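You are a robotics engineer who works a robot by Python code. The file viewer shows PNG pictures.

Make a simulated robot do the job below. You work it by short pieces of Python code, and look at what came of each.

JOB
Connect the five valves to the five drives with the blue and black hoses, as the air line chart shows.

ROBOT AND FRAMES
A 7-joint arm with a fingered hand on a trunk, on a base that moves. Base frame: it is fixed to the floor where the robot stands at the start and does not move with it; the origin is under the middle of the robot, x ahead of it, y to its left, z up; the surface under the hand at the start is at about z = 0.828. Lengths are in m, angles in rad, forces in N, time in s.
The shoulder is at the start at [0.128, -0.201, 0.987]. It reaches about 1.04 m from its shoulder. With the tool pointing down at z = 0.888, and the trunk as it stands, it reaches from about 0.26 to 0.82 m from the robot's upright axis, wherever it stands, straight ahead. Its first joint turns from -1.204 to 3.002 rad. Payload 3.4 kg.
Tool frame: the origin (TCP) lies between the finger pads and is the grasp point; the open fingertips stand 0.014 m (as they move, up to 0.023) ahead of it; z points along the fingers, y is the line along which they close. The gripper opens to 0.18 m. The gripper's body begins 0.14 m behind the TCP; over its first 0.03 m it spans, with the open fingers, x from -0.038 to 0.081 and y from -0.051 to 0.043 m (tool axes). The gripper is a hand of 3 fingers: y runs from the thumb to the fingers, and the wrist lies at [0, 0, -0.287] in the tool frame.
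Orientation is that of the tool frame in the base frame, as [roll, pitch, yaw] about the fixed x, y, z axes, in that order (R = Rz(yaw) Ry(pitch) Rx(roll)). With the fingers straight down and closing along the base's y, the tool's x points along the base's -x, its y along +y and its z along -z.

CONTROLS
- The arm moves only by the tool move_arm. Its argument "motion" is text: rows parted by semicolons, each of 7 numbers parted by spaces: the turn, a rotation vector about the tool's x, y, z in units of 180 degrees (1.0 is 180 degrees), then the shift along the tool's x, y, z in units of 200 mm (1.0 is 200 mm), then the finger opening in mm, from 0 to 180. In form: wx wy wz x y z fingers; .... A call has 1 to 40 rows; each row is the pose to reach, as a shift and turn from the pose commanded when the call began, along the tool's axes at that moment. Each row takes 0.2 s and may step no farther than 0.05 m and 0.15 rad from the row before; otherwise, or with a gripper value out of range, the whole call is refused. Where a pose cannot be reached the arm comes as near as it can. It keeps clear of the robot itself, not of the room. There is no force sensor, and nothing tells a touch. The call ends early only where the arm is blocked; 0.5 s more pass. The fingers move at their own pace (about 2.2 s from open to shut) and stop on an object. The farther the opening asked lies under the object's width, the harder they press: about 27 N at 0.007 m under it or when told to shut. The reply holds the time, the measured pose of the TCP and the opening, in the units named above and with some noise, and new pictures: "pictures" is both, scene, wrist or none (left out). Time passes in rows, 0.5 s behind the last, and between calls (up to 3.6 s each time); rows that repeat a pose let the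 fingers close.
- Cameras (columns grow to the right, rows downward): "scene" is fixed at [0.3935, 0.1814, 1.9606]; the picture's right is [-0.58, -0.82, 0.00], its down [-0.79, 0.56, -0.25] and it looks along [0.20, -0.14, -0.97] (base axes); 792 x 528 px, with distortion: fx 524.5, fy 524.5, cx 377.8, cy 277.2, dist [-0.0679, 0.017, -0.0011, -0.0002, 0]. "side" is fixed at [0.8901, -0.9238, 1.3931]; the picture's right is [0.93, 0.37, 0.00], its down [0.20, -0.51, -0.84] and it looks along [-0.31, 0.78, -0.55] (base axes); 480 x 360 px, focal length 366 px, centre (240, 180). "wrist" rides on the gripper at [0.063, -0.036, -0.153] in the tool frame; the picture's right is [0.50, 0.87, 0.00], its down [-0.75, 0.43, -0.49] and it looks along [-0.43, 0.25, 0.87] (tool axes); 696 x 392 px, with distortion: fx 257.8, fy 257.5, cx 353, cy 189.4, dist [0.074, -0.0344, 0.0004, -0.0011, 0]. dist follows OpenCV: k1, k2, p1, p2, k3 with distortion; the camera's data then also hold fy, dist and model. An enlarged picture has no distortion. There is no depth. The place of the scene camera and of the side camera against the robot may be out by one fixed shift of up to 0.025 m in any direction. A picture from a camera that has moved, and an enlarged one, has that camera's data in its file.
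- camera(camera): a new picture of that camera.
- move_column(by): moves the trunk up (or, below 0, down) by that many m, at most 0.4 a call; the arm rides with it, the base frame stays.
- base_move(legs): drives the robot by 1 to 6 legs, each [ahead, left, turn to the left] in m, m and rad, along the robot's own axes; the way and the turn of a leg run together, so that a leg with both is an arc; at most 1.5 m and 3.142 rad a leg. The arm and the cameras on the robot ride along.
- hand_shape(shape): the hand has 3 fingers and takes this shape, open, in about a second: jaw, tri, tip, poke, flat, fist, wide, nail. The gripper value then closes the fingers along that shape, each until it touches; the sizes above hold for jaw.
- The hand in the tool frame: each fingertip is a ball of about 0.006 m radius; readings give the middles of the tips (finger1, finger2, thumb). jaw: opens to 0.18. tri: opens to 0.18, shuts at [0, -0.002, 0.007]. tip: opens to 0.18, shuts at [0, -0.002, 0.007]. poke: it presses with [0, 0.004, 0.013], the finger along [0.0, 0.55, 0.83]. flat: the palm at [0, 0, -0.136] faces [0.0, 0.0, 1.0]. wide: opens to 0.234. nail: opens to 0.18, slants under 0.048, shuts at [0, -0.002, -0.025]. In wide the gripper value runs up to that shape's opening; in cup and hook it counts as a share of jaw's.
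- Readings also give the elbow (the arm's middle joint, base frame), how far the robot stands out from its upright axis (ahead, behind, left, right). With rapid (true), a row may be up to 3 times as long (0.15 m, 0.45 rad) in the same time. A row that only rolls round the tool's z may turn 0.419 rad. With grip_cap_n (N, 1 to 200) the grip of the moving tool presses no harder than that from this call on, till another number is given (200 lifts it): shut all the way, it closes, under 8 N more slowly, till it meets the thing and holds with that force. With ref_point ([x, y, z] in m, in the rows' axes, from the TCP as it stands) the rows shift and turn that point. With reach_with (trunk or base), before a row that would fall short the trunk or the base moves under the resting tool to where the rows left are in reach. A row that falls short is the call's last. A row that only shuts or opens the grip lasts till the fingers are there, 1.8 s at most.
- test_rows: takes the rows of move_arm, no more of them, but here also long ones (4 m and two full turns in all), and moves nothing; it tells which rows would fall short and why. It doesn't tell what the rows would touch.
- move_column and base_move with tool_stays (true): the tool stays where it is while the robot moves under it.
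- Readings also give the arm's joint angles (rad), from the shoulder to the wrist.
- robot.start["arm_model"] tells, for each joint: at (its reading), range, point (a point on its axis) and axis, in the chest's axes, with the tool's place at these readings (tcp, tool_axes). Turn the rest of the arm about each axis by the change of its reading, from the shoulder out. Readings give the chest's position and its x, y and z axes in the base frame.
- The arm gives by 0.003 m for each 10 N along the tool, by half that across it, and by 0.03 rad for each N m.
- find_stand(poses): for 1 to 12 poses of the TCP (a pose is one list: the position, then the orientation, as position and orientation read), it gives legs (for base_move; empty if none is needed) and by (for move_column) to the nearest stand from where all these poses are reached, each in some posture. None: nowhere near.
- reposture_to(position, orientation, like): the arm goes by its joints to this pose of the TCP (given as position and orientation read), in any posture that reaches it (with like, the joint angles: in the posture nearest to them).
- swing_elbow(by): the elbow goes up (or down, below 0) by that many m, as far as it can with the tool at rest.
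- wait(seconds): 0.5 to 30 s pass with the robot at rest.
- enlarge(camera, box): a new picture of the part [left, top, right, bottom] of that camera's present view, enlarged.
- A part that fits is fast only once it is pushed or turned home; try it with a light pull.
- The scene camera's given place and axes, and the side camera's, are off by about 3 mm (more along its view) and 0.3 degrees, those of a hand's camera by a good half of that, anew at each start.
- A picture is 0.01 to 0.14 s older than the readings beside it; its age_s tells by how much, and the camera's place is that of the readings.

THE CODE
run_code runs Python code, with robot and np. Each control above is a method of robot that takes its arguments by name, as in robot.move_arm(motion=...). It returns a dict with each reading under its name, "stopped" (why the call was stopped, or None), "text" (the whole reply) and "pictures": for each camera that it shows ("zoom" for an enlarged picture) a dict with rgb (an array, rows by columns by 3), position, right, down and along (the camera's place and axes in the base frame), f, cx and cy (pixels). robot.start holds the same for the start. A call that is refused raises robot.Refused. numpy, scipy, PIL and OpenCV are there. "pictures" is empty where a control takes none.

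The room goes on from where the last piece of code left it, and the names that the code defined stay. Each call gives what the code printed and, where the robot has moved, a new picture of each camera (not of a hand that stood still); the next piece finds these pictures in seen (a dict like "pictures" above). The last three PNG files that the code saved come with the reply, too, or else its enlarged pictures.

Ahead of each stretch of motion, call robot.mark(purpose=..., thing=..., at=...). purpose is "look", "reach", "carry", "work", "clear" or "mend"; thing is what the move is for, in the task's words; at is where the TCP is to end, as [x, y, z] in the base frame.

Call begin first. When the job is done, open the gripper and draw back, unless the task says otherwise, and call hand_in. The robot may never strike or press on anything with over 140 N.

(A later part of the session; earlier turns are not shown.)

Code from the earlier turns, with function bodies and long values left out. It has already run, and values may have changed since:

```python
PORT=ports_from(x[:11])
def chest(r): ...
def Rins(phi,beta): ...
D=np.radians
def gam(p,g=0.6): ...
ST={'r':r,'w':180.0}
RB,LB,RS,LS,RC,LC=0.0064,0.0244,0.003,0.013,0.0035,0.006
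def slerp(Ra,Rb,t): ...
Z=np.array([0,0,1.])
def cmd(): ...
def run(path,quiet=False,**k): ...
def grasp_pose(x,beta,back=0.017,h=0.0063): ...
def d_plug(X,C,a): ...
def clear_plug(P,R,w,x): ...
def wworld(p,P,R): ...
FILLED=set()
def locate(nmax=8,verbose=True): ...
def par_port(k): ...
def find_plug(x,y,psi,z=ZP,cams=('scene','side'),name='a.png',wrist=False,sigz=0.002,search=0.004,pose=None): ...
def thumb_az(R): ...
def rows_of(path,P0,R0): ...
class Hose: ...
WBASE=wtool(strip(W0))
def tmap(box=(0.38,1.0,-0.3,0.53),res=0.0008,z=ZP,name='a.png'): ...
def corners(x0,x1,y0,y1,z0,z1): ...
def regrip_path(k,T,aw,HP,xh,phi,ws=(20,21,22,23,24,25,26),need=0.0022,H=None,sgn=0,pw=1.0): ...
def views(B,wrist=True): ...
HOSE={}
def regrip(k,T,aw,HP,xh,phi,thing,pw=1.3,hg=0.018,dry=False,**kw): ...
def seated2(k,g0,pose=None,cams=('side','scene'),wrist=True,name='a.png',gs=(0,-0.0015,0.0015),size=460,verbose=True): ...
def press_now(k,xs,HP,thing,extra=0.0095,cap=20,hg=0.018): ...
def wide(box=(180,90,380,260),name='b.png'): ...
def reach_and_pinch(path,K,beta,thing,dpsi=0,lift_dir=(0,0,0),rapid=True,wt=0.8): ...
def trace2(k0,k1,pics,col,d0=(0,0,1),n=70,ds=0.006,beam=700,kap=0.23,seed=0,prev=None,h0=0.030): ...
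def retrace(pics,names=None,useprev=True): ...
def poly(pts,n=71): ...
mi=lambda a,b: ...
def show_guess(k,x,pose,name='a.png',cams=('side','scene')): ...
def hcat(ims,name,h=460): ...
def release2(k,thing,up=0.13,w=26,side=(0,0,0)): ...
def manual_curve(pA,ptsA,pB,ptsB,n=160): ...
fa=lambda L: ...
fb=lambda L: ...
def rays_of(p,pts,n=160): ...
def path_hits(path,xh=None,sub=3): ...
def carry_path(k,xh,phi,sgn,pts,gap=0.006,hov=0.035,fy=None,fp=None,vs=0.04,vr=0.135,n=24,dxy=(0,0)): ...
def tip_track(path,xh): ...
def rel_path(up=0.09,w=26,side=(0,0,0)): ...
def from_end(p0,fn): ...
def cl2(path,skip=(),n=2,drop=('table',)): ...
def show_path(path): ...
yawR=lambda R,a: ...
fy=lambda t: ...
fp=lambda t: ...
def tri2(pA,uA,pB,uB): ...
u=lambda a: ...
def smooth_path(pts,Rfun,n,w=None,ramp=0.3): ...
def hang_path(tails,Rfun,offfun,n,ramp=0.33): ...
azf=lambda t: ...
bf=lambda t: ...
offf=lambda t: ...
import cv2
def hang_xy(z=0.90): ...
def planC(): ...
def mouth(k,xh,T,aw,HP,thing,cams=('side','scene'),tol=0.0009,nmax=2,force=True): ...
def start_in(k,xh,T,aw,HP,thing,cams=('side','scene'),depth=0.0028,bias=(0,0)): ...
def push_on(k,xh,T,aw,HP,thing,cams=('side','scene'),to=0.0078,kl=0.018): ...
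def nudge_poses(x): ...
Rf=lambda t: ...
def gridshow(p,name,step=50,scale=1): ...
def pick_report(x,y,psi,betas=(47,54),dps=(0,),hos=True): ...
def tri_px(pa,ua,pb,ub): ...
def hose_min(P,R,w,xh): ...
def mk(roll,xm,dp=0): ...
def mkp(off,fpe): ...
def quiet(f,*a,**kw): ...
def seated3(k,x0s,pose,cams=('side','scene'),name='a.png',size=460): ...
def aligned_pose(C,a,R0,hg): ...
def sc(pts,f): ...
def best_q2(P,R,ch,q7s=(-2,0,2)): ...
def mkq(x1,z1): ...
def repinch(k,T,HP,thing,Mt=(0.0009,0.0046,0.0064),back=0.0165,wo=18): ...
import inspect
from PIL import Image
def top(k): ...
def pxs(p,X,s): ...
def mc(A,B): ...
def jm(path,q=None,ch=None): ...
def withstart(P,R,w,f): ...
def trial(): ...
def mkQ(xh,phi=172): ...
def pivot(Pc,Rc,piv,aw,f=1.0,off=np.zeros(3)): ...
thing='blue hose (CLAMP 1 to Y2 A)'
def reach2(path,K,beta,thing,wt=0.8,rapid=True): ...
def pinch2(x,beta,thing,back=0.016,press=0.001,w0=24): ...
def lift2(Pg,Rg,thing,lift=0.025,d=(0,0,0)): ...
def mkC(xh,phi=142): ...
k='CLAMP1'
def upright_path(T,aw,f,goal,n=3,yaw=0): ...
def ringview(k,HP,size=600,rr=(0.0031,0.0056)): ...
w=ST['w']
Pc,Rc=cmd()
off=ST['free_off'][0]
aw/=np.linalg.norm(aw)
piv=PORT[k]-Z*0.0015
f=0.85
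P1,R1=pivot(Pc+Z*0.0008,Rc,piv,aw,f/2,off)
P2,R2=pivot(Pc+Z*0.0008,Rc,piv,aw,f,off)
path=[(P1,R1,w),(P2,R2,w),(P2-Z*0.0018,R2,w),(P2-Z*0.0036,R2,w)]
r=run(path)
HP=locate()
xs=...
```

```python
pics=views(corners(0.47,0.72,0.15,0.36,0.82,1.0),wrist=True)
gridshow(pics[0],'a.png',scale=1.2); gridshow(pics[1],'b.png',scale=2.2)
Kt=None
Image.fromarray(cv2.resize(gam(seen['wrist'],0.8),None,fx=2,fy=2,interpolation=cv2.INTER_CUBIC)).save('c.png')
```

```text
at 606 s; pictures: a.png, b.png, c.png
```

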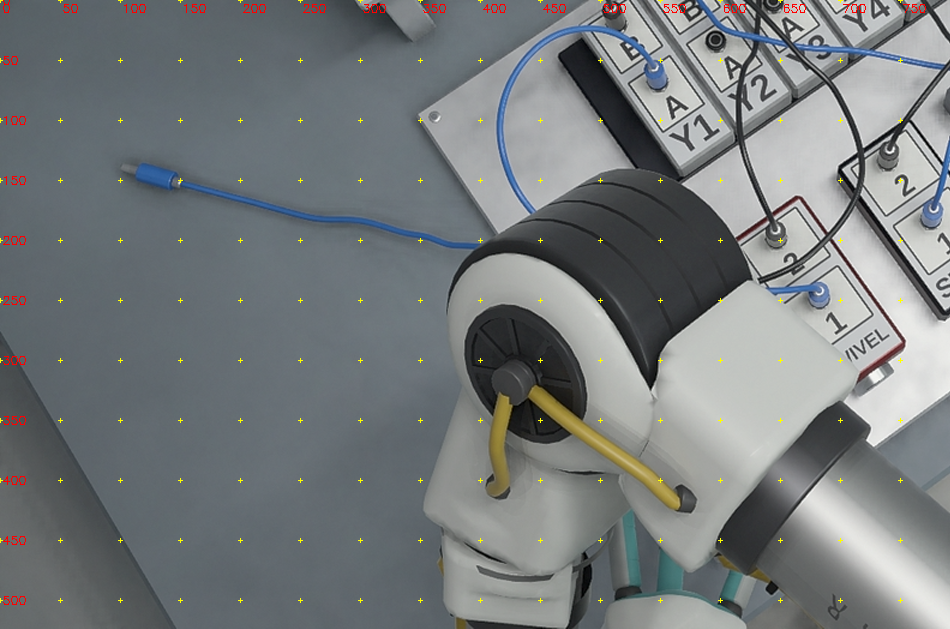

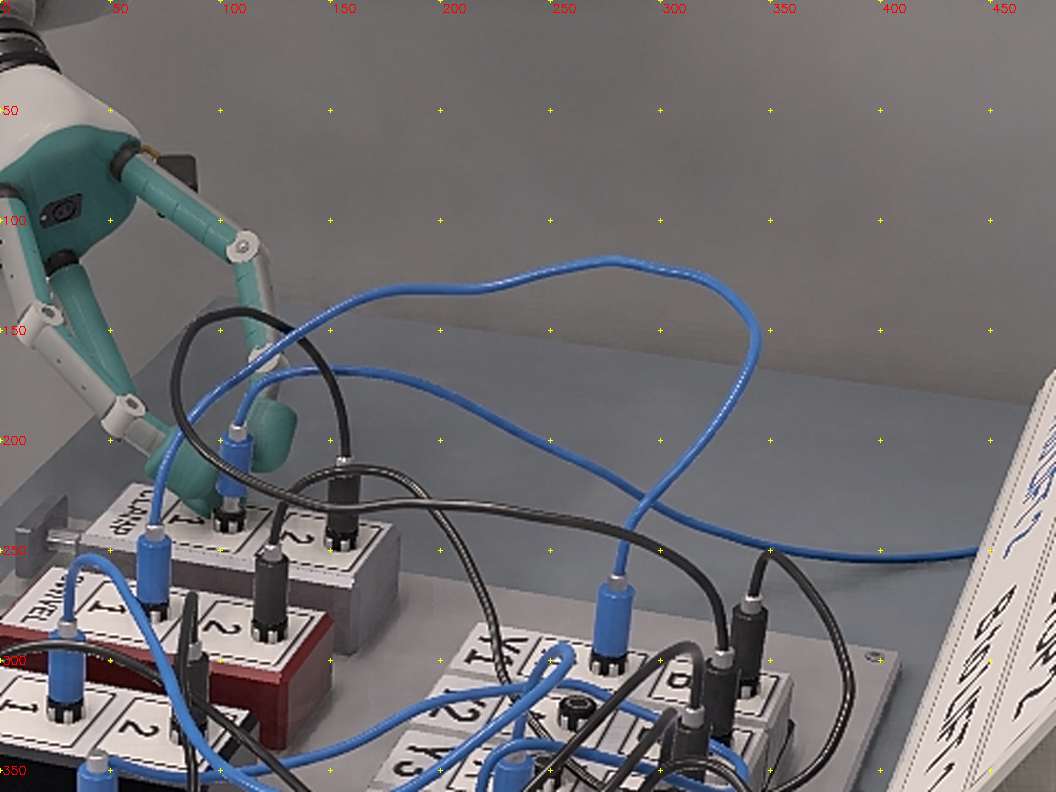

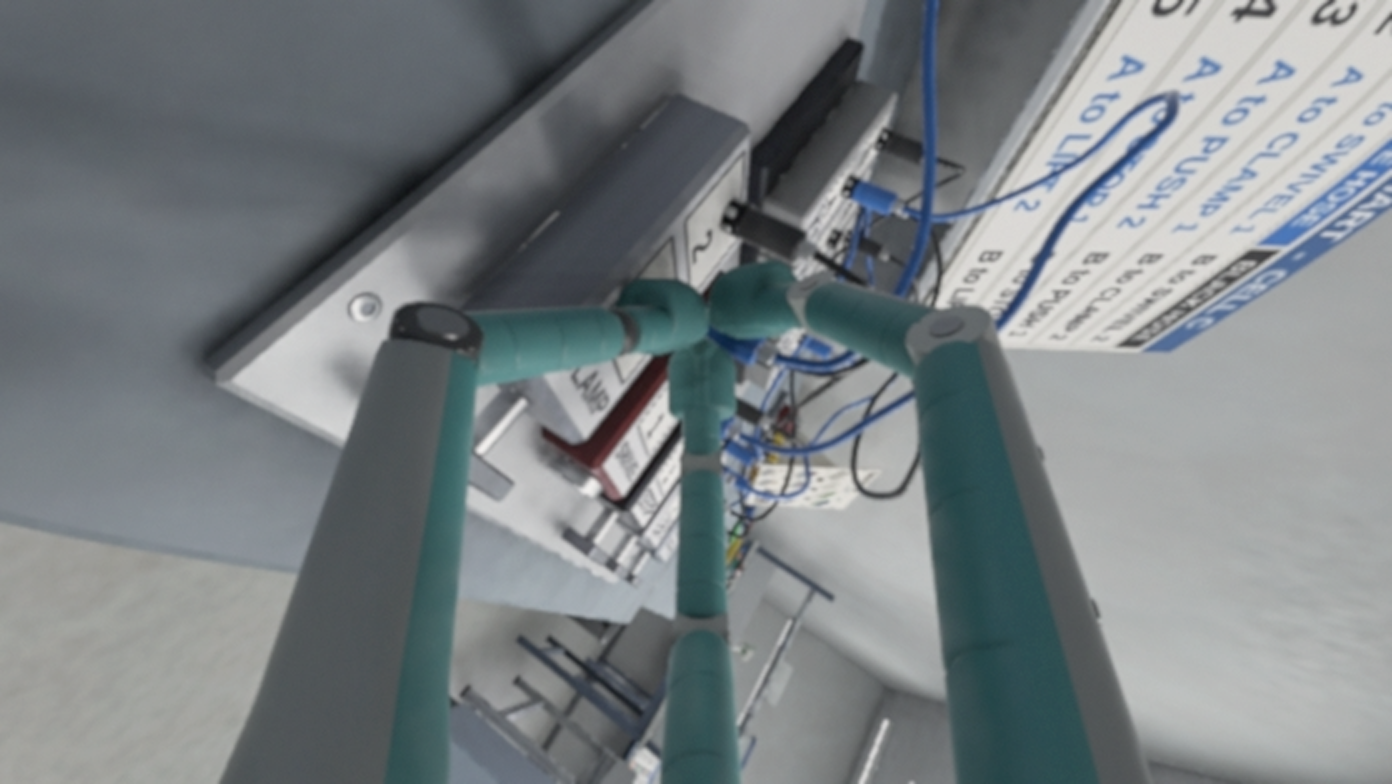

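```python
tmap(box=(0.4,0.98,0.05,0.53),res=0.0006,name='a.png')
```

```text
at 606 s; pictures: a.png
```

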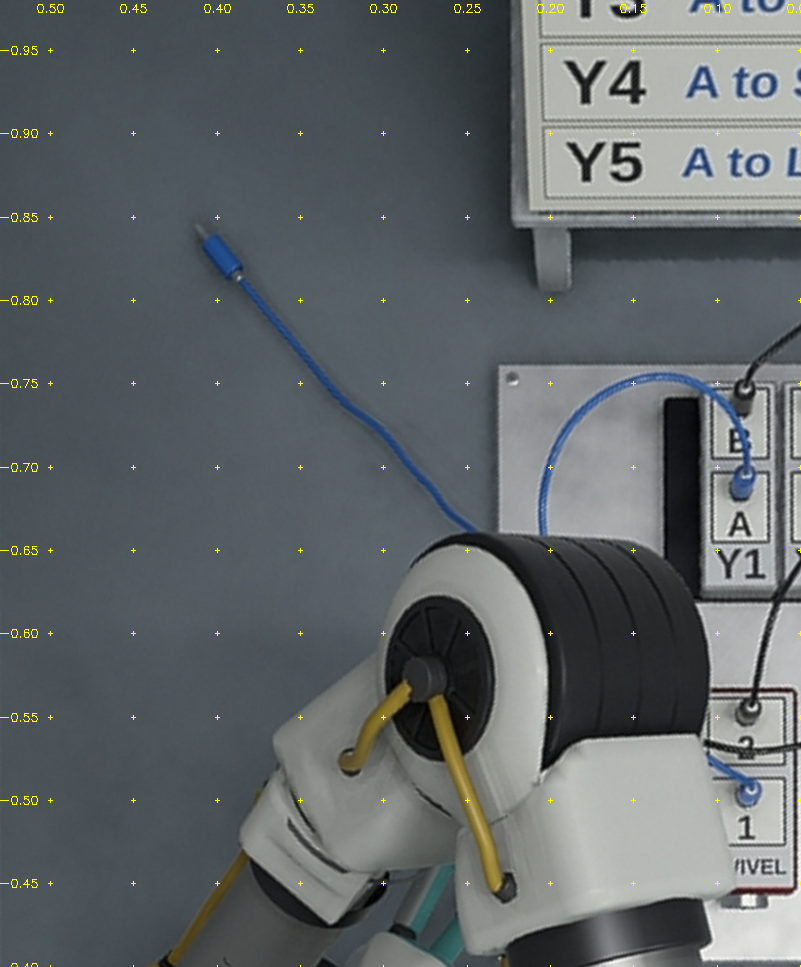

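```python
pw=wworld(WBASE,*HP); 
Hc=manual_curve(pics[1],sc([(239,425),(245,400),(258,383),(285,374),(330,371),(380,375),(430,390),(480,412),(530,438)],1/2.2),
   dict(pw,rgb=seen['wrist']['rgb']),sc([(778,360),(810,366),(842,360),(875,335),(902,295),(920,250),(928,200),(931,150),(931,100)],0.5))
print(Hc[::6].T)
HOSE['b5']=Hc
C0,a0=par_port(k)(xs); T=C0+a0*LS; aw=a0
Ch=HP[1].T@(C0-HP[0]); ah=HP[1].T@a0; xh=np.r_[Ch-ah*0.014,np.arctan2(-ah[1],ah[2]),np.arcsin(ah[0]),0.014]; print(xh[:3]*1000,np.degrees(xh[3:5]))
for phi in (150,165,175,185,200):
    print('PHI',phi)
    try: regrip(k,T,aw,HP,xh,D(phi),thing,hg=0.018,dry=True)
    except Exception as e: print('ERR',e)
```

```text
mean miss mm 0.11194527517764141 len 0.13274653913564344
[[0.504 0.507 0.515 0.525 0.536 0.547 0.558 0.569 0.579 0.589 0.598 0.607]
 [0.163 0.167 0.166 0.165 0.167 0.17  0.173 0.176 0.18  0.183 0.186 0.191]
 [0.912 0.922 0.93  0.934 0.936 0.936 0.935 0.932 0.929 0.924 0.919 0.914]]
[ 1.764  9.955 11.148] [ 64.818 -10.432]
PHI 150
w 23 plug clear [0.8 0.7 0.8 1.1 1.5 2.1 2.8 3.6 4.4 5.1]
clear mm: [('CLAMP', np.float64(2.1), 0), ('CLAMP2', np.float64(14.2), 9), ('board', np.float64(33.5), 0), ('SWIVEL1', np.float64(36.5), 9), ('table', np.float64(39.5), 0)]
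10 rows: every row is in reach

[{}, {}, {}, {}, {}]
PHI 165
w 23 plug clear [0.8 0.7 0.8 0.9 1.3 1.9 2.5 3.2 3.9 4.6 5.1]
clear mm: [('CLAMP', np.float64(2.1), 0), ('CLAMP2', np.float64(20.7), 9), ('board', np.float64(33.5), 0), ('SWIVEL1', np.float64(38.4), 9), ('table', np.float64(39.5), 0)]
11 rows: every row is in reach

[{}, {}, {}, {}, {}, {'k5': (-1, 'f2p')}]
PHI 175
w 23 plug clear [0.8 0.7 0.7 1.  1.4 1.9 2.6 3.3 4.  4.6 5.1]
clear mm: [('CLAMP', np.float64(2.1), 0), ('CLAMP2', np.float64(23.8), 7), ('board', np.float64(33.5), 0), ('table', np.float64(39.5), 0), ('SWIVEL1', np.float64(39.6), 8)]
11 rows: every row is in reach

[{}, {}, {}, {}, {}, {'p': (1, 'f2m'), 'k5': (-8, 'f2p')}]
PHI 185
w 23 plug clear [0.8 0.7 0.7 0.9 1.2 1.7 2.3 2.9 3.6 4.2 4.7 5.1]
clear mm: [('CLAMP', np.float64(2.1), 0), ('CLAMP2', np.float64(25.7), 7), ('board', np.float64(33.5), 0), ('table', np.float64(39.5), 0), ('SWIVEL1', np.float64(40.0), 8)]
12 rows: every row is in reach

[{}, {}, {}, {}, {}, {'p': (3, 'f2m'), 'k5': (-7, 'f2p')}]
PHI 200
w 23 plug clear [0.8 0.7 0.7 0.8 1.  1.4 1.8 2.3 2.9 3.5 4.  4.5 4.8 5.1]
clear mm: [('CLAMP', np.float64(2.1), 0), ('CLAMP2', np.float64(19.1), 13), ('board', np.float64(33.5), 0), ('table', np.float64(39.5), 0), ('SWIVEL1', np.float64(40.2), 8)]
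14 rows: every row is in reach

[{}, {}, {}, {}, {}, {'k5': (0, 'f2p')}, {'p': (-2, 'f2m'), 'k5': (-1, 'f2m')}]
at 606 s; pictures: scene, wrist, side
```

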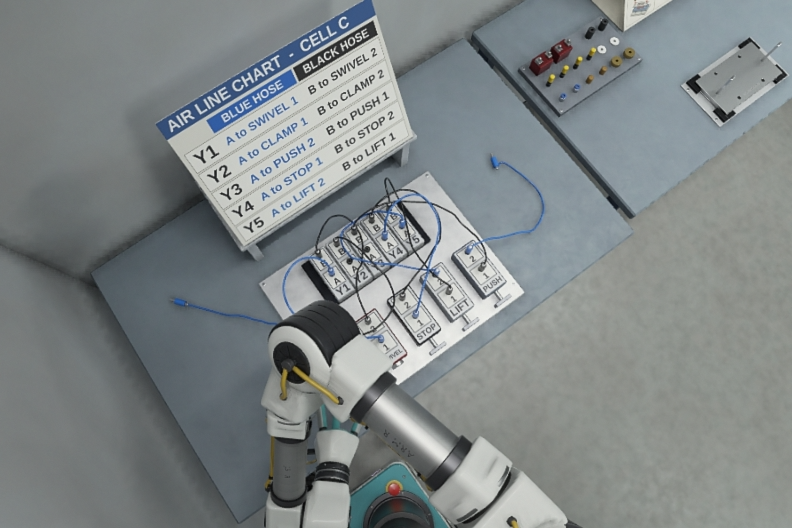

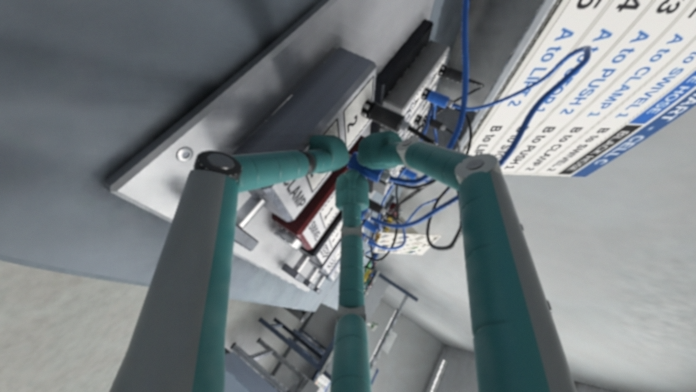

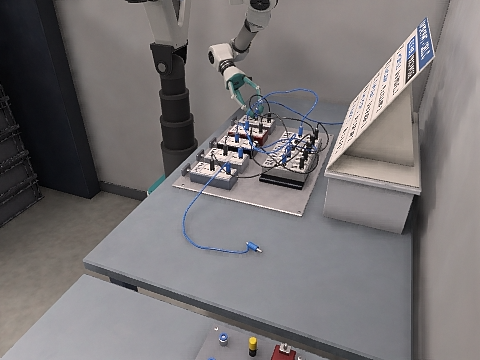

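```python
r=robot.camera(camera='wrist'); print(r.get('width'),r.get('fingertips'),r.get('clock'))
print([k_ for k_ in r.keys()])
```

```text
None None None
['stopped', 'text', 'taken', 'pictures']
at 606 s; pictures: none, as the robot has not moved
```

```python
print(r['text'])
ST['r']['fingertips']=[[0.0105,0.0055,0.007],[-0.0105,0.0055,0.007],[0,-0.0105,0.007]]
HP=locate()
xs=seated3(k,[(g,tx,ty,0,0) for g in (0.0075,0.009) for tx,ty in ((-0.12,-0.02),(-0.09,0.06),(-0.02,0.02))],HP,cams=('side',),size=620)
```

```text
taken
rings [] 
 corr [0. 0. 0.] [0. 0. 0.] res None
CLAMP1 gap mm 8.4 tilt [-0.099  0.104] off [0.2 0. ] ['side'] [(74, 55), (44, 22)] others [(65, [0.008, -0.099, 0.104]), (61, [0.008, -0.098, 0.106]), (61, [0.008, -0.097, 0.098]), (50, [0.008, -0.096, 0.097])]
at 606 s; pictures: a.png
```

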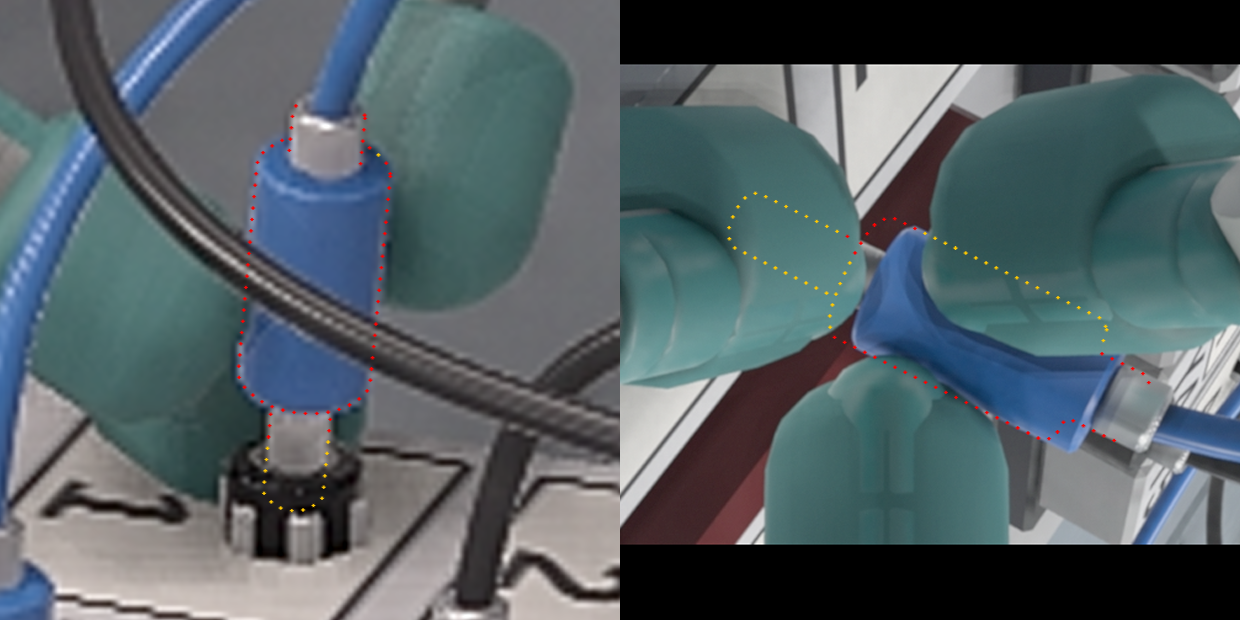

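```python
xs=np.array([0.0086,-0.1,0.05,0.0002,0.0])
C0,a0=par_port(k)(xs); T=C0+a0*LS; aw=a0
HPc=(HP[0]-Z*0.001,HP[1])
Ch=HPc[1].T@(C0-HPc[0]); ah=HPc[1].T@a0; xh=np.r_[Ch-ah*0.014,np.arctan2(-ah[1],ah[2]),np.arcsin(ah[0]),0.014]; print(xh[:3]*1000,np.degrees(xh[3:5]))
o=regrip_path(k,T,aw,HPc,xh,D(163),ws=(25,),pw=1.3,hg=0.018)
print(type(o),len(o))
path=o if isinstance(o,list) else o[0]
print(cmd()[0],HPc[0]); 
for i,(P,R,w_) in enumerate(path): print(i,np.round((P-PORT[k])*1000,1),'az %.0f tilt %.0f'%(np.degrees(thumb_az(R))%360,np.degrees(np.arccos(np.clip(-R[2,2],-1,1)))),w_)
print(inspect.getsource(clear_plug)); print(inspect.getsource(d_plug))
```

```text
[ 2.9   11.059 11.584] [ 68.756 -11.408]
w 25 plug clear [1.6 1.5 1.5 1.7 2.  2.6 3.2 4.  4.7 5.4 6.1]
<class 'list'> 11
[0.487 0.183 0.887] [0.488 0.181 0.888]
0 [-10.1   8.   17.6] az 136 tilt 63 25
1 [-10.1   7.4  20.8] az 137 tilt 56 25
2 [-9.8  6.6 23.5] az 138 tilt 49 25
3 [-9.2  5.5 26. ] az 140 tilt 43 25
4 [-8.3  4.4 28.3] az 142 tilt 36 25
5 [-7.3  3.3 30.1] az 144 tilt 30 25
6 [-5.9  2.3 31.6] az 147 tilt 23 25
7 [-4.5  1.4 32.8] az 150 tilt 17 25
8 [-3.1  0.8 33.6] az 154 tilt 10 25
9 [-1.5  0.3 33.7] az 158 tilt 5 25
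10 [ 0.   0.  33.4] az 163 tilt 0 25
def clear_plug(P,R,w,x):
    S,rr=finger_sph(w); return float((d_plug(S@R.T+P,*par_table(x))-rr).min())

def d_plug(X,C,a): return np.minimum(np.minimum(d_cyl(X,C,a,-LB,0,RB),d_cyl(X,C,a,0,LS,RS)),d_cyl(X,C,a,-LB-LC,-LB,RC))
at 606 s; pictures: none, as the robot has not moved
```

```python
path=[(P,R,w_) for P,R,w_ in path]
path[0]=(path[0][0]+Z*0.0015,path[0][1],18); path[1]=(path[1][0]+Z*0.0005,path[1][1],22)
path=[(P,R,w_ if i<2 else 25) for i,(P,R,w_) in enumerate(path)]
Pc,Rc=cmd(); fo=np.array([0.0004,-0.0004,0.0]); 
ST['cmd']=(Pc+fo,Rc)
print(cl2(path,skip=(k,),n=4,drop=())); path_hits(path); print(robot.test_rows(motion=rows_of(path,*cmd()))['text'])
robot.mark(purpose='work',thing=thing,at=list(map(float,path[-1][0])))
r=run(path)
HP2=locate(); print('off target',(HP2[0]-path[-1][0])*1000)
xs=seated3(k,[(g,tx,ty,0,0) for g in (0.0075,0.009) for tx,ty in ((-0.12,-0.02),(-0.09,0.06),(-0.02,0.02))],HP2,cams=('side','scene'),size=520)
```

```text
[('CLAMP', 4), ('CLAMP2', 20), ('board', 35), ('SWIVEL1', 38)]
hose hits: [(np.float64(10.7), {'k5': (4, 'f2p')}), (np.float64(11.0), {'k5': (0, 'f2p')})]
every row is in reach
fingertips at the last pose, as now bent (base frame): [[0.505, 0.182, 0.897], [0.499, 0.163, 0.897], [0.488, 0.176, 0.897]]
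t 608.9 pos [0.4965, 0.1742, 0.9055] ori [-3.14, -0.001, 1.268] w 0.0249 stopped None
 tips [[0.0155, 0.0101, 0.0072], [-0.0173, 0.0096, 0.0082], [0.0008, -0.0189, 0.0068]] 
 q [1.887, 0.752, -2.182, 2.023, -1.548, 1.119, -1.63] elbow [0.4132, -0.1334, 1.3502] chest [0.1012, 0.3036, 1.2791]
 err mm [-1.2  1.1  1.7] cam [0.5 1.4 0.5] rad [ 0.001  0.001 -0.006]
rings [] 
 corr [0. 0. 0.] [0. 0. 0.] res None
off target [-0.62   1.316  0.997]
CLAMP1 gap mm 8.7 tilt [-0.089  0.086] off [0.1 0.8] ['side'] [(22, 15), (59, 41)] others [(48, [0.009, -0.089, 0.086]), (47, [0.008, -0.094, 0.097]), (28, [0.01, 0.021, 0.039]), (28, [0.008, -0.154, -0.022])]
at 609 s; pictures: scene, wrist, side, a.png
```

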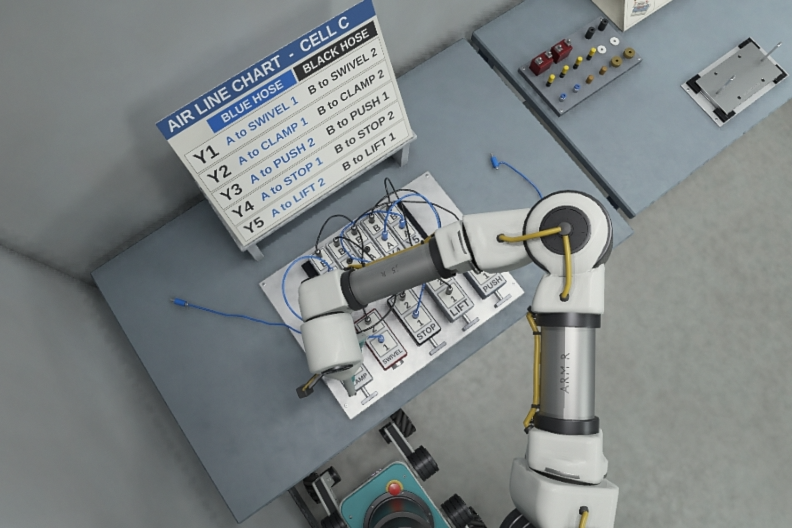

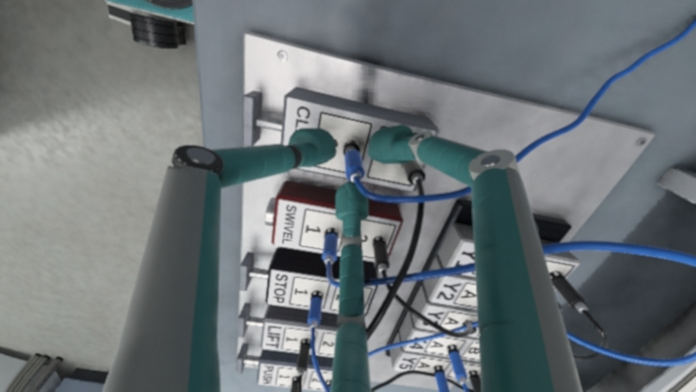

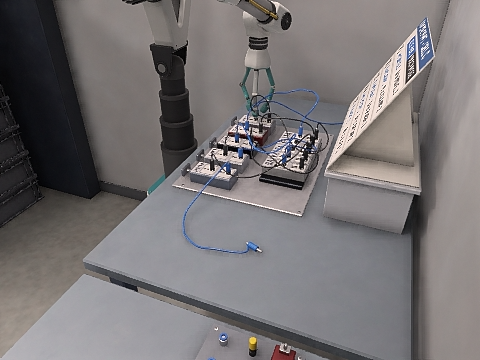

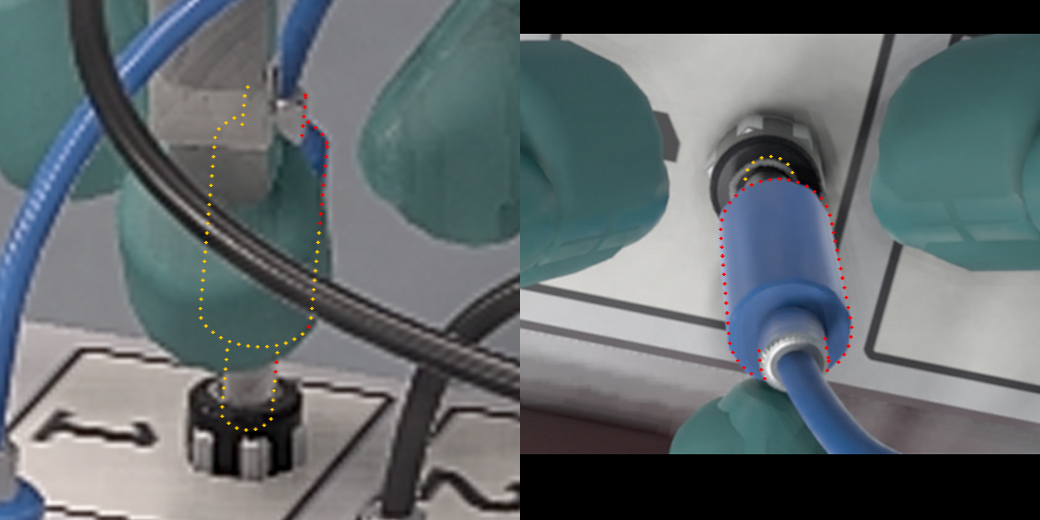

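```python
import dis
out=[]
for ins in dis.get_instructions(press_now):
    if ins.opname in ('RESUME','PUSH_NULL','CACHE','NOP','COPY','SWAP'): continue
    out.append((ins.opname.replace('LOAD_','').replace('FAST_','').replace('BINARY_',''))[:7]+':'+ins.argrepr)
print(' '.join(out))
```

```text
FAST:xs CONST:0 SUBSCR: STORE_F:gap, HP UNPACK_: STORE_S:P, R GLOBAL:Rins + NULL GLOBAL:thumb_az + NULL FAST:R CALL: CONST:0 CALL: STORE_F:Rn GLOBAL:PORT FAST:k SUBSCR: GLOBAL:Z FAST:gap, hg OP:+ CONST:0.0068 OP:+ OP:* OP:+ FAST:Rn CONST:None CONST:None BUILD_S: CONST:1 BUILD_T: SUBSCR: CONST:0.001 OP:* OP:- STORE_F:Pn GLOBAL:np ATTR:r_ FAST:xs CONST:1 CONST:3 SLICE: CONST:0 BUILD_T: SUBSCR: UNARY_N: FAST:gap, hg OP:+ OP:* CONST:0.5 OP:* STORE_F:lean FAST:P, R BUILD_T: GLOBAL:ST CONST:'cmd' STORE_S: GLOBAL:np ATTR:clip + NULL|self FAST:P CONST:2 SUBSCR: FAST:Pn CONST:2 SUBSCR: CONST:0.002 OP:- FAST:Pn CONST:2 SUBSCR: CONST:0.001 OP:+ CALL: FAST:Pn CONST:2 STORE_S: FAST:gap, extra OP:+ STORE_F:tot GLOBAL:max + NULL CONST:3 GLOBAL:int + NULL GLOBAL:np ATTR:ceil + NULL|self FAST:tot CONST:0.0048 OP:/ CALL: CALL: CALL: STORE_F:n GLOBAL:robot ATTR:mark + NULL|self CONST:'work' FAST:thing GLOBAL:list + NULL GLOBAL:map + NULL GLOBAL:float FAST:Pn GLOBAL:Z FAST:gap OP:* OP:- CALL: CALL: CONST:('purpose', 'thing', 'at') CALL_KW: POP_TOP: FAST:Pn, lean OP:+ FAST:Rn GLOBAL:ST CONST:'w' SUBSCR: CONST:3 OP:- BUILD_T: FAST:Pn, lean OP:+ FAST:Rn CONST:4 BUILD_T: BUILD_L: GLOBAL:range + NULL FAST:n CALL: GET_ITE: AND_CLE:i BUILD_L: GET_ITE: FOR_ITE:to L2 STORE_F:i, Pn GLOBAL:Z FAST:tot OP:* FAST:i CONST:1 OP:+ FAST:n OP:/ CONST:1.2 OP:** OP:* OP:- FAST:Rn CONST:4 BUILD_T: LIST_AP: JUMP_BA:to L1 END_FOR: POP_TOP: STORE_F:i OP:+ STORE_F:path GLOBAL:run + NULL FAST:path FAST:cap CONST:('grip_cap_n',)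 CALL_KW: STORE_F:r GLOBAL:FILLED ATTR:add + NULL|self FAST:k CALL: POP_TOP: GLOBAL:locate + NULL CALL: STORE_F:HP, HP CONST:0 SUBSCR: GLOBAL:cmd + NULL CALL: CONST:0 SUBSCR: OP:- CONST:1000 OP:* STORE_F:off GLOBAL:print + NULL CONST:'arm gave mm' FAST:off CONST:'went down' FAST:Pn CONST:2 SUBSCR: FAST:HP CONST:0 SUBSCR: CONST:2 SUBSCR: OP:- CONST:1000 OP:* CALL: POP_TOP: FAST:HP RETURN_: POP_TOP: STORE_F:i RERAISE:
at 609 s; pictures: none, as the robot has not moved
```

```python
C0,a0=par_port(k)(xs)
Rn=Rins(thumb_az(HP2[1]),0)
Pa,Ra=aligned_pose(C0,a0,Rn,0.018); Pa=Pa-Ra[:,1]*0.001
Pu=PORT[k]+np.r_[xs[3:5]*0.5,0]+Z*(xs[0]+0.018+0.0068)-Rn[:,1]*0.001
ST['cmd']=(HP2[0].copy(),HP2[1].copy())
path=[((HP2[0]+Pa)/2,slerp(HP2[1],Ra,0.5),22),(Pa,Ra,19),(Pa,Ra,4),((Pa+Pu)/2,slerp(Ra,Rn,0.5),4),(Pu-Z*0.001,Rn,4)]
print((Pa-HP2[0])*1000,(Pu-Pa)*1000); path_hits(path); print(cl2(path,skip=(k,),n=3))
robot.mark(purpose='work',thing=thing,at=list(map(float,Pu-Z*xs[0])))
r=run(path,grip_cap_n=8)
HP2=locate()
xs=seated3(k,[(g,tx,ty,0,0) for g in (0.006,0.0085) for tx,ty in ((-0.06,0.05),(0,0))],HP2,cams=('side',),size=520)
```

```text
[ 2.713 -3.073 -1.03 ] [-3.007  2.467  0.145]
hose hits: [(np.float64(0.3), {'k5': (0, 'f2p')}), (np.float64(0.7), {'k5': (-2, 'f2p')}), (np.float64(1.0), {'p': (4, 'f2m'), 'k5': (-3, 'f2p')}), (np.float64(1.3), {'p': (2, 'f2m'), 'k5': (-5, 'f2p')}), (np.float64(1.7), {'p': (1, 'f2m'), 'k5': (-7, 'f2p')}), (np.float64(2.0), {'p': (-1, 'f2m'), 'k5': (-7, 'f2p')}), (np.float64(2.3), {'p': (1, 'f2m'), 'k5': (-6, 'f2p')}), (np.float64(2.7), {'p': (2, 'f2m'), 'k5': (-6, 'f2p')}), (np.float64(3.0), {'p': (2, 'f2m'), 'k5': (-6, 'f2p')}), (np.float64(3.3), {'p': (4, 'f2m'), 'k5': (-5, 'f2p')}), (np.float64(3.7), {'k5': (-3, 'f2p')}), (np.float64(4.0), {'k5':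 (-1, 'f2p')}), (np.float64(4.3), {'k5': (1, 'f2p')}), (np.float64(4.7), {'k5': (3, 'f2p')}), (np.float64(5.0), {'b5': (4, 'f2t')})]
[('CLAMP2', 17), ('CLAMP', 27), ('SWIVEL1', 35)]
t 611.1 pos [0.4975, 0.1725, 0.903] ori [3.138, 0.001, 1.267] w 0.0079 stopped None
 tips [[0.0086, 0.0063, 0.0071], [-0.0094, 0.0053, 0.0072], [-0.0004, -0.0084, 0.0071]] 
 q [1.883, 0.756, -2.178, 2.026, -1.557, 1.122, -1.627] elbow [0.4125, -0.1346, 1.3462] chest [0.1012, 0.304, 1.2791]
 err mm [ 0.7 -1.3  0. ] cam [ 0.  -1.4 -0.5] rad [-0.002 -0.003 -0.001]
rings [] 
 corr [0. 0. 0.] [0. 0. 0.] res None
CLAMP1 gap mm 6.1 tilt [-0.074  0.019] off [-0.  -0.4] ['side'] [(17, 7), (27, 21)] others [(23, [0.006, -0.074, 0.019]), (23, [0.008, 0.034, 0.005]), (22, [0.007, -0.074, 0.019]), (8, [0.006, 0.011, -0.002])]
at 611 s; pictures: scene, wrist, side, a.png
```

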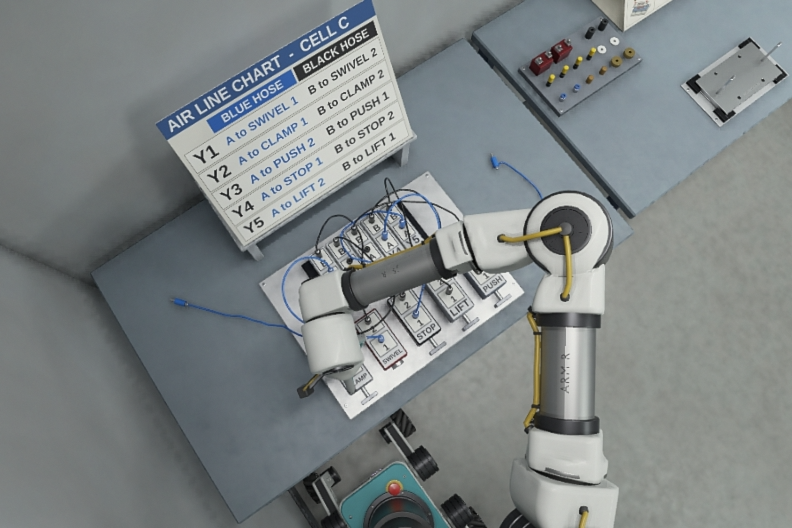

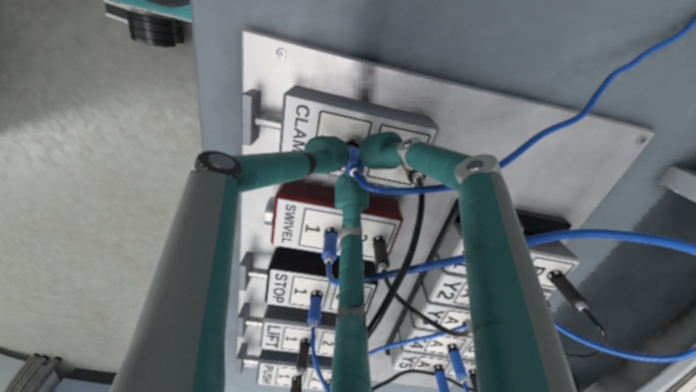

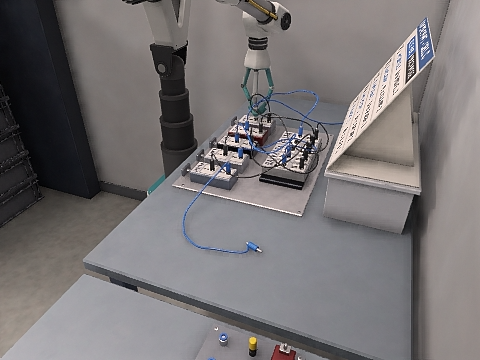

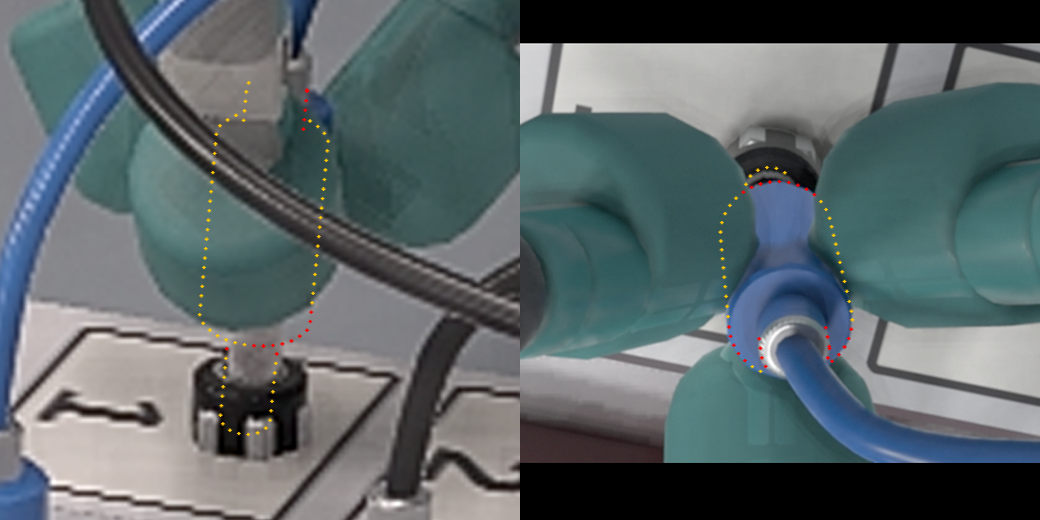

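```python
xs=seated3(k,[(g,tx,ty,0,0) for g in (0.0088,) for tx,ty in ((-0.06,0.05),(0,0),(-0.04,0),(0,0.04),(-0.08,0.0),(-0.03,0.03))],HP2,cams=('side',),size=620)
print((HP2[0]-PORT[k])*1000)
```

```text
CLAMP1 gap mm 9.3 tilt [-0.067 -0.005] off [-0.5  0.4] ['side'] [(12, 8), (32, 28)] others [(34, [0.009, -0.067, -0.005]), (31, [0.009, -0.07, -0.003]), (28, [0.009, -0.067, -0.004]), (22, [0.008, 0.032, 0.006])]
[-0.323 -0.806 32.431]
at 611 s; pictures: a.png
```

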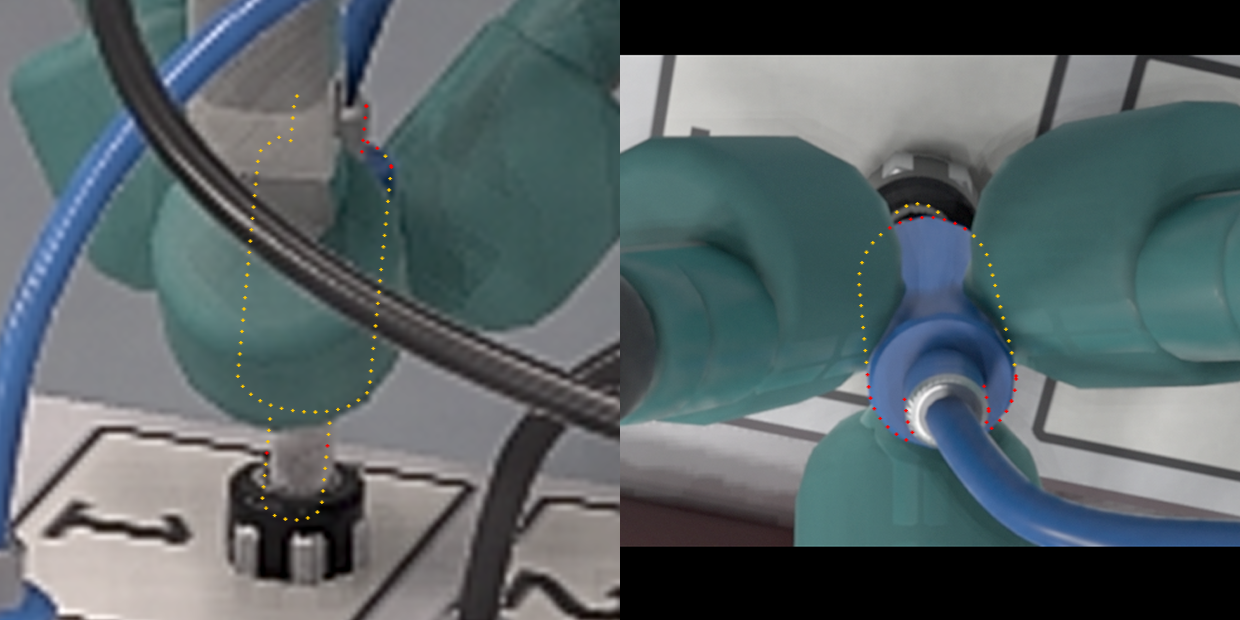

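```python
Pc,Rc=cmd(); d=np.array([-0.0011,0.0006,0]); tot=0.0182
path=[(Pc+d*0.7-Z*0.0005,Rc,4)]+[(Pc+d-Z*(0.0005+(tot-0.0005)*((i+1)/4)**1.2),Rc,4) for i in range(4)]
robot.mark(purpose='work',thing=thing,at=list(map(float,Pc+d-Z*0.009)))
r=run(path,grip_cap_n=20)
HP3=locate(); print('gave',(HP3[0]-cmd()[0])*1000,'down',(HP2[0][2]-HP3[0][2])*1000)
xs=seated3(k,[(g,0,0,0,0) for g in (0,0.002,0.004)],HP3,cams=('side',),size=620)
```

```text
t 612.7 pos [0.4944, 0.173, 0.8912] ori [3.135, 0.002, 1.27] w 0.0091 stopped None
 tips [[0.008, 0.0059, 0.0075], [-0.0093, 0.0036, 0.0059], [0.0003, -0.0072, 0.0057]] 
 q [1.836, 0.74, -2.187, 2.007, -1.597, 1.096, -1.614] elbow [0.4179, -0.1297, 1.3452] chest [0.0977, 0.3043, 1.2878]
 err mm [-1.3 -1.4  6.4] cam [-0.9 -0.6  5.9] rad [-0.004 -0.006  0.002]
rings [] 
 corr [0. 0. 0.] [0. 0. 0.] res None
gave [-0.556 -1.283  6.378] down 11.713217456863712
CLAMP1 gap mm 0.8 tilt [-0.031 -0.092] off [-1.2 -0.4] ['side'] [(13, 7), (24, 22)] others [(27, [0.001, -0.031, -0.092]), (18, [0.002, -0.054, -0.005]), (11, [0.004, -0.051, -0.024])]
at 613 s; pictures: scene, wrist, side, a.png
```

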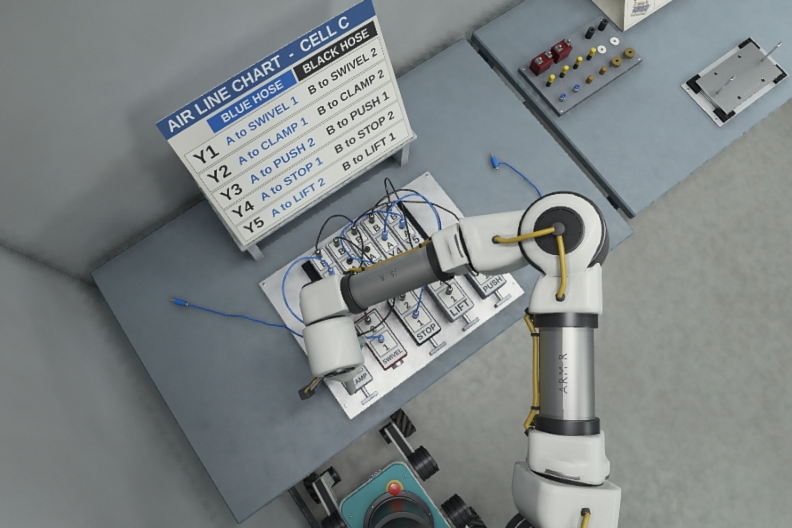

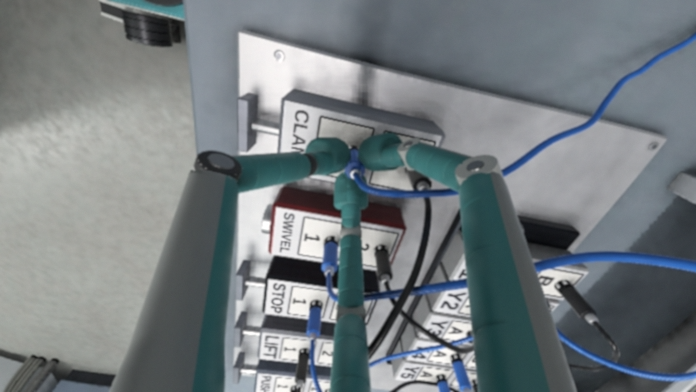

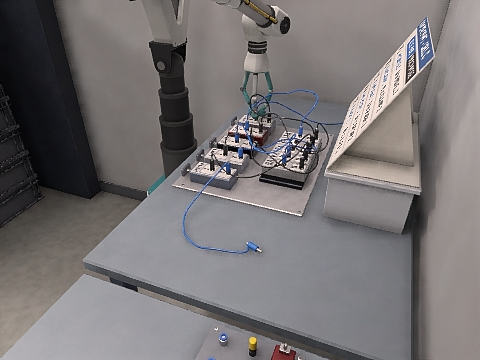

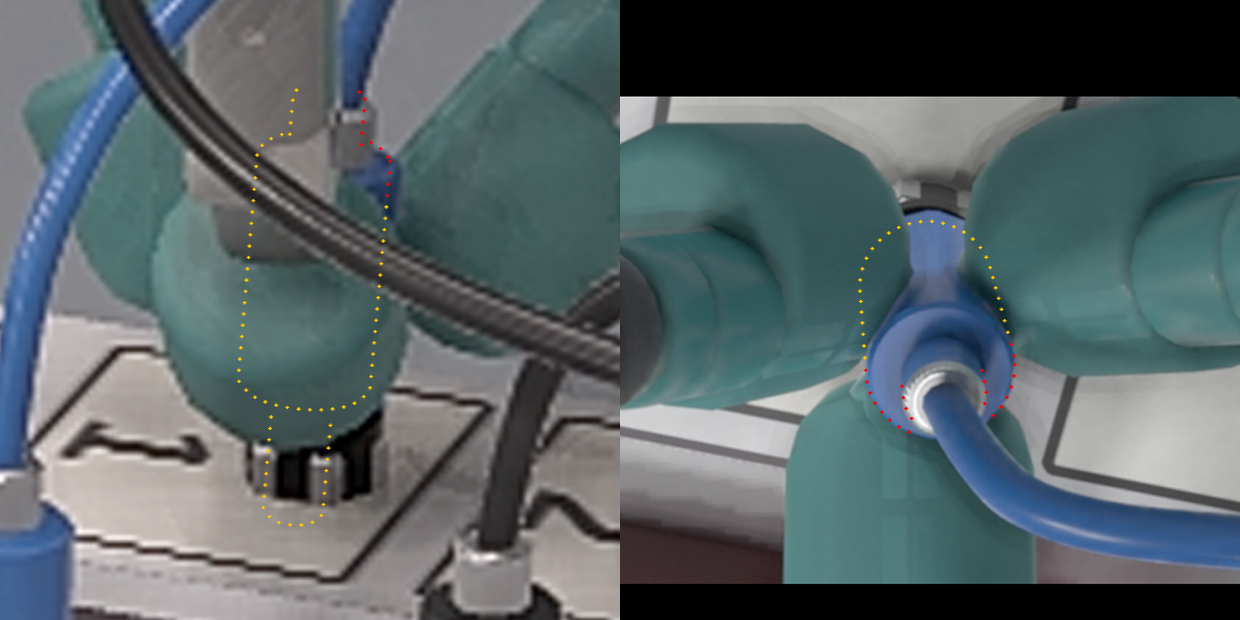

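```python
FILLED.add(k)
p=rel_path(0.13,28,(0.015,0.035,0)); path_hits(p); print(cl2(p,skip=(k,),n=3))
K=find_plug(0.836,0.404,D(37),cams=('scene',),search=0.004)
Pg,Rg=grasp_pose([K[0],K[1],K[3]],D(47)); print(Pg,best_q2(Pg,Rg,chest(ST['r'])))
```

```text
hose hits: [(np.float64(1.7), {'k5': (3, 'f2p')}), (np.float64(2.0), {'k5': (3, 'f2p')}), (np.float64(2.3), {'k5': (2, 'f2p'), 'b5': (2, 'f2t')}), (np.float64(2.7), {'b5': (1, 'f2t')})]
[('CLAMP', 15), ('CLAMP2', 21), ('SWIVEL1', 33)]
plug [0.832 0.402 0.825] psi 38.8 pitch 1.5 [(96, 42)]
[0.829 0.399 0.836] (np.float64(0.7457863373343195), array([ 1.198,  0.348, -1.527,  1.104, -1.998,  0.589,  0.2  ]))
at 613 s; pictures: a.png
```

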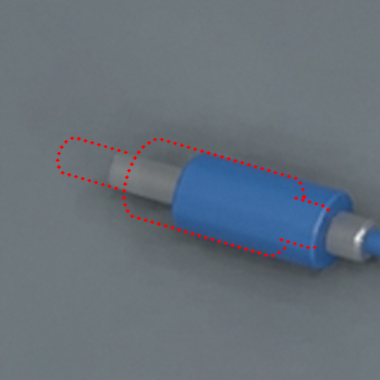

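```python
K=find_plug(0.8255,0.397,D(38),cams=('scene',),search=0.002,name='b.png')
p=rel_path(0.13,28,(0.01,0.035,0))
robot.mark(purpose='clear',thing=thing,at=list(map(float,p[-1][0])))
r=run(p,grip_cap_n=5)
x=seated2(k,0.0,pose=locate())
```

```text
plug [0.826 0.397 0.825] psi 38.6 pitch -2.7 [(94, 86)]
t 614.3 pos [0.5069, 0.2069, 1.0212] ori [3.137, 0.003, 1.27] w 0.0277 stopped None
 tips [[0.0177, 0.0098, 0.0066], [-0.0169, 0.01, 0.0067], [0.0, -0.0204, 0.0065]] 
 q [2.032, 0.705, -2.058, 2.002, -1.344, 1.276, -1.651] elbow [0.4076, -0.1165, 1.4087] chest [0.1011, 0.3047, 1.2874]
 err mm [ 1.2 -2.5  0.1] cam [ 1.2 -0.6 -1.9] rad [-0.004 -0.004  0.002]
rings [('Y2A', [-1.4, 0.0]), ('Y3A', [-1.3, -0.0])] 
 corr [0.8 0.2 0.2] [ 0.    -0.001  0.001] res 0.2
CLAMP1 gap mm -0.0 tilt [-0.029 -0.042] off [0.  0.1] ['side'] [(54, 43), (20, 14)] others [(52, np.float64(-0.0)), (52, np.float64(-0.1)), (51, np.float64(-1.9)), (51, np.float64(-0.1))]
at 614 s; pictures: scene, wrist, side, b.png, a.png
```

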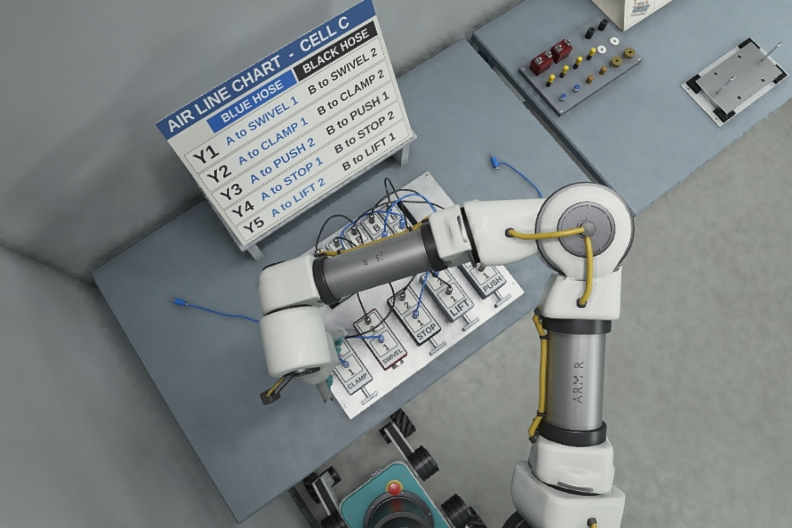

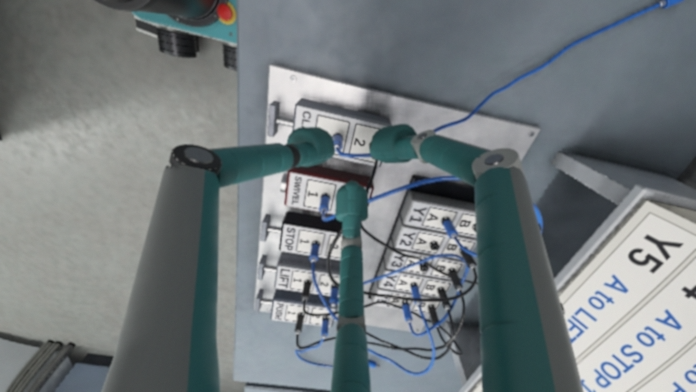

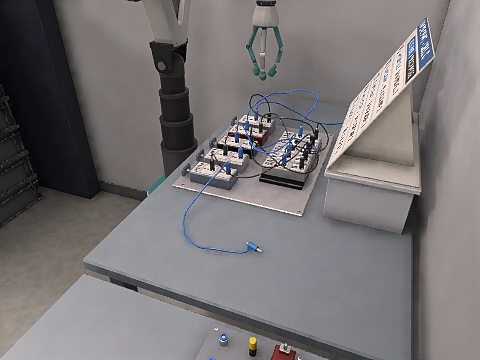

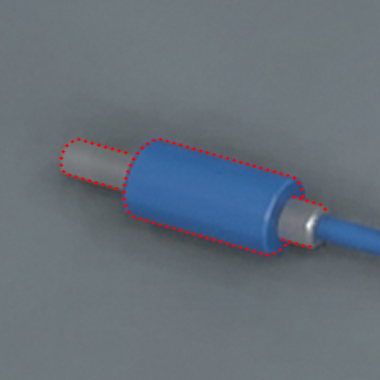

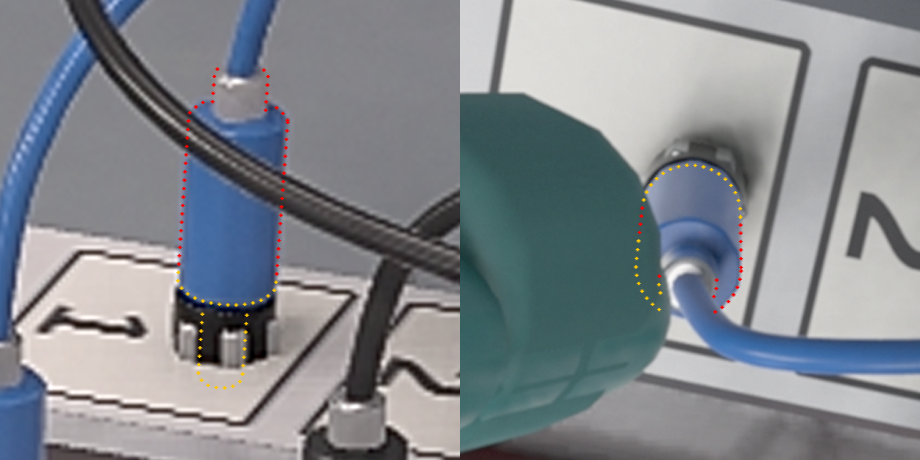

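```python
pics=views(corners(0.48,0.78,-0.13,0.26,0.85,1.02),wrist=True)
gridshow(pics[0],'a.png',scale=1.6); gridshow(pics[1],'b.png',scale=2.2); gridshow(pics[2],'c.png',scale=1.8)
```

```text
at 614 s; pictures: a.png, b.png, c.png
```

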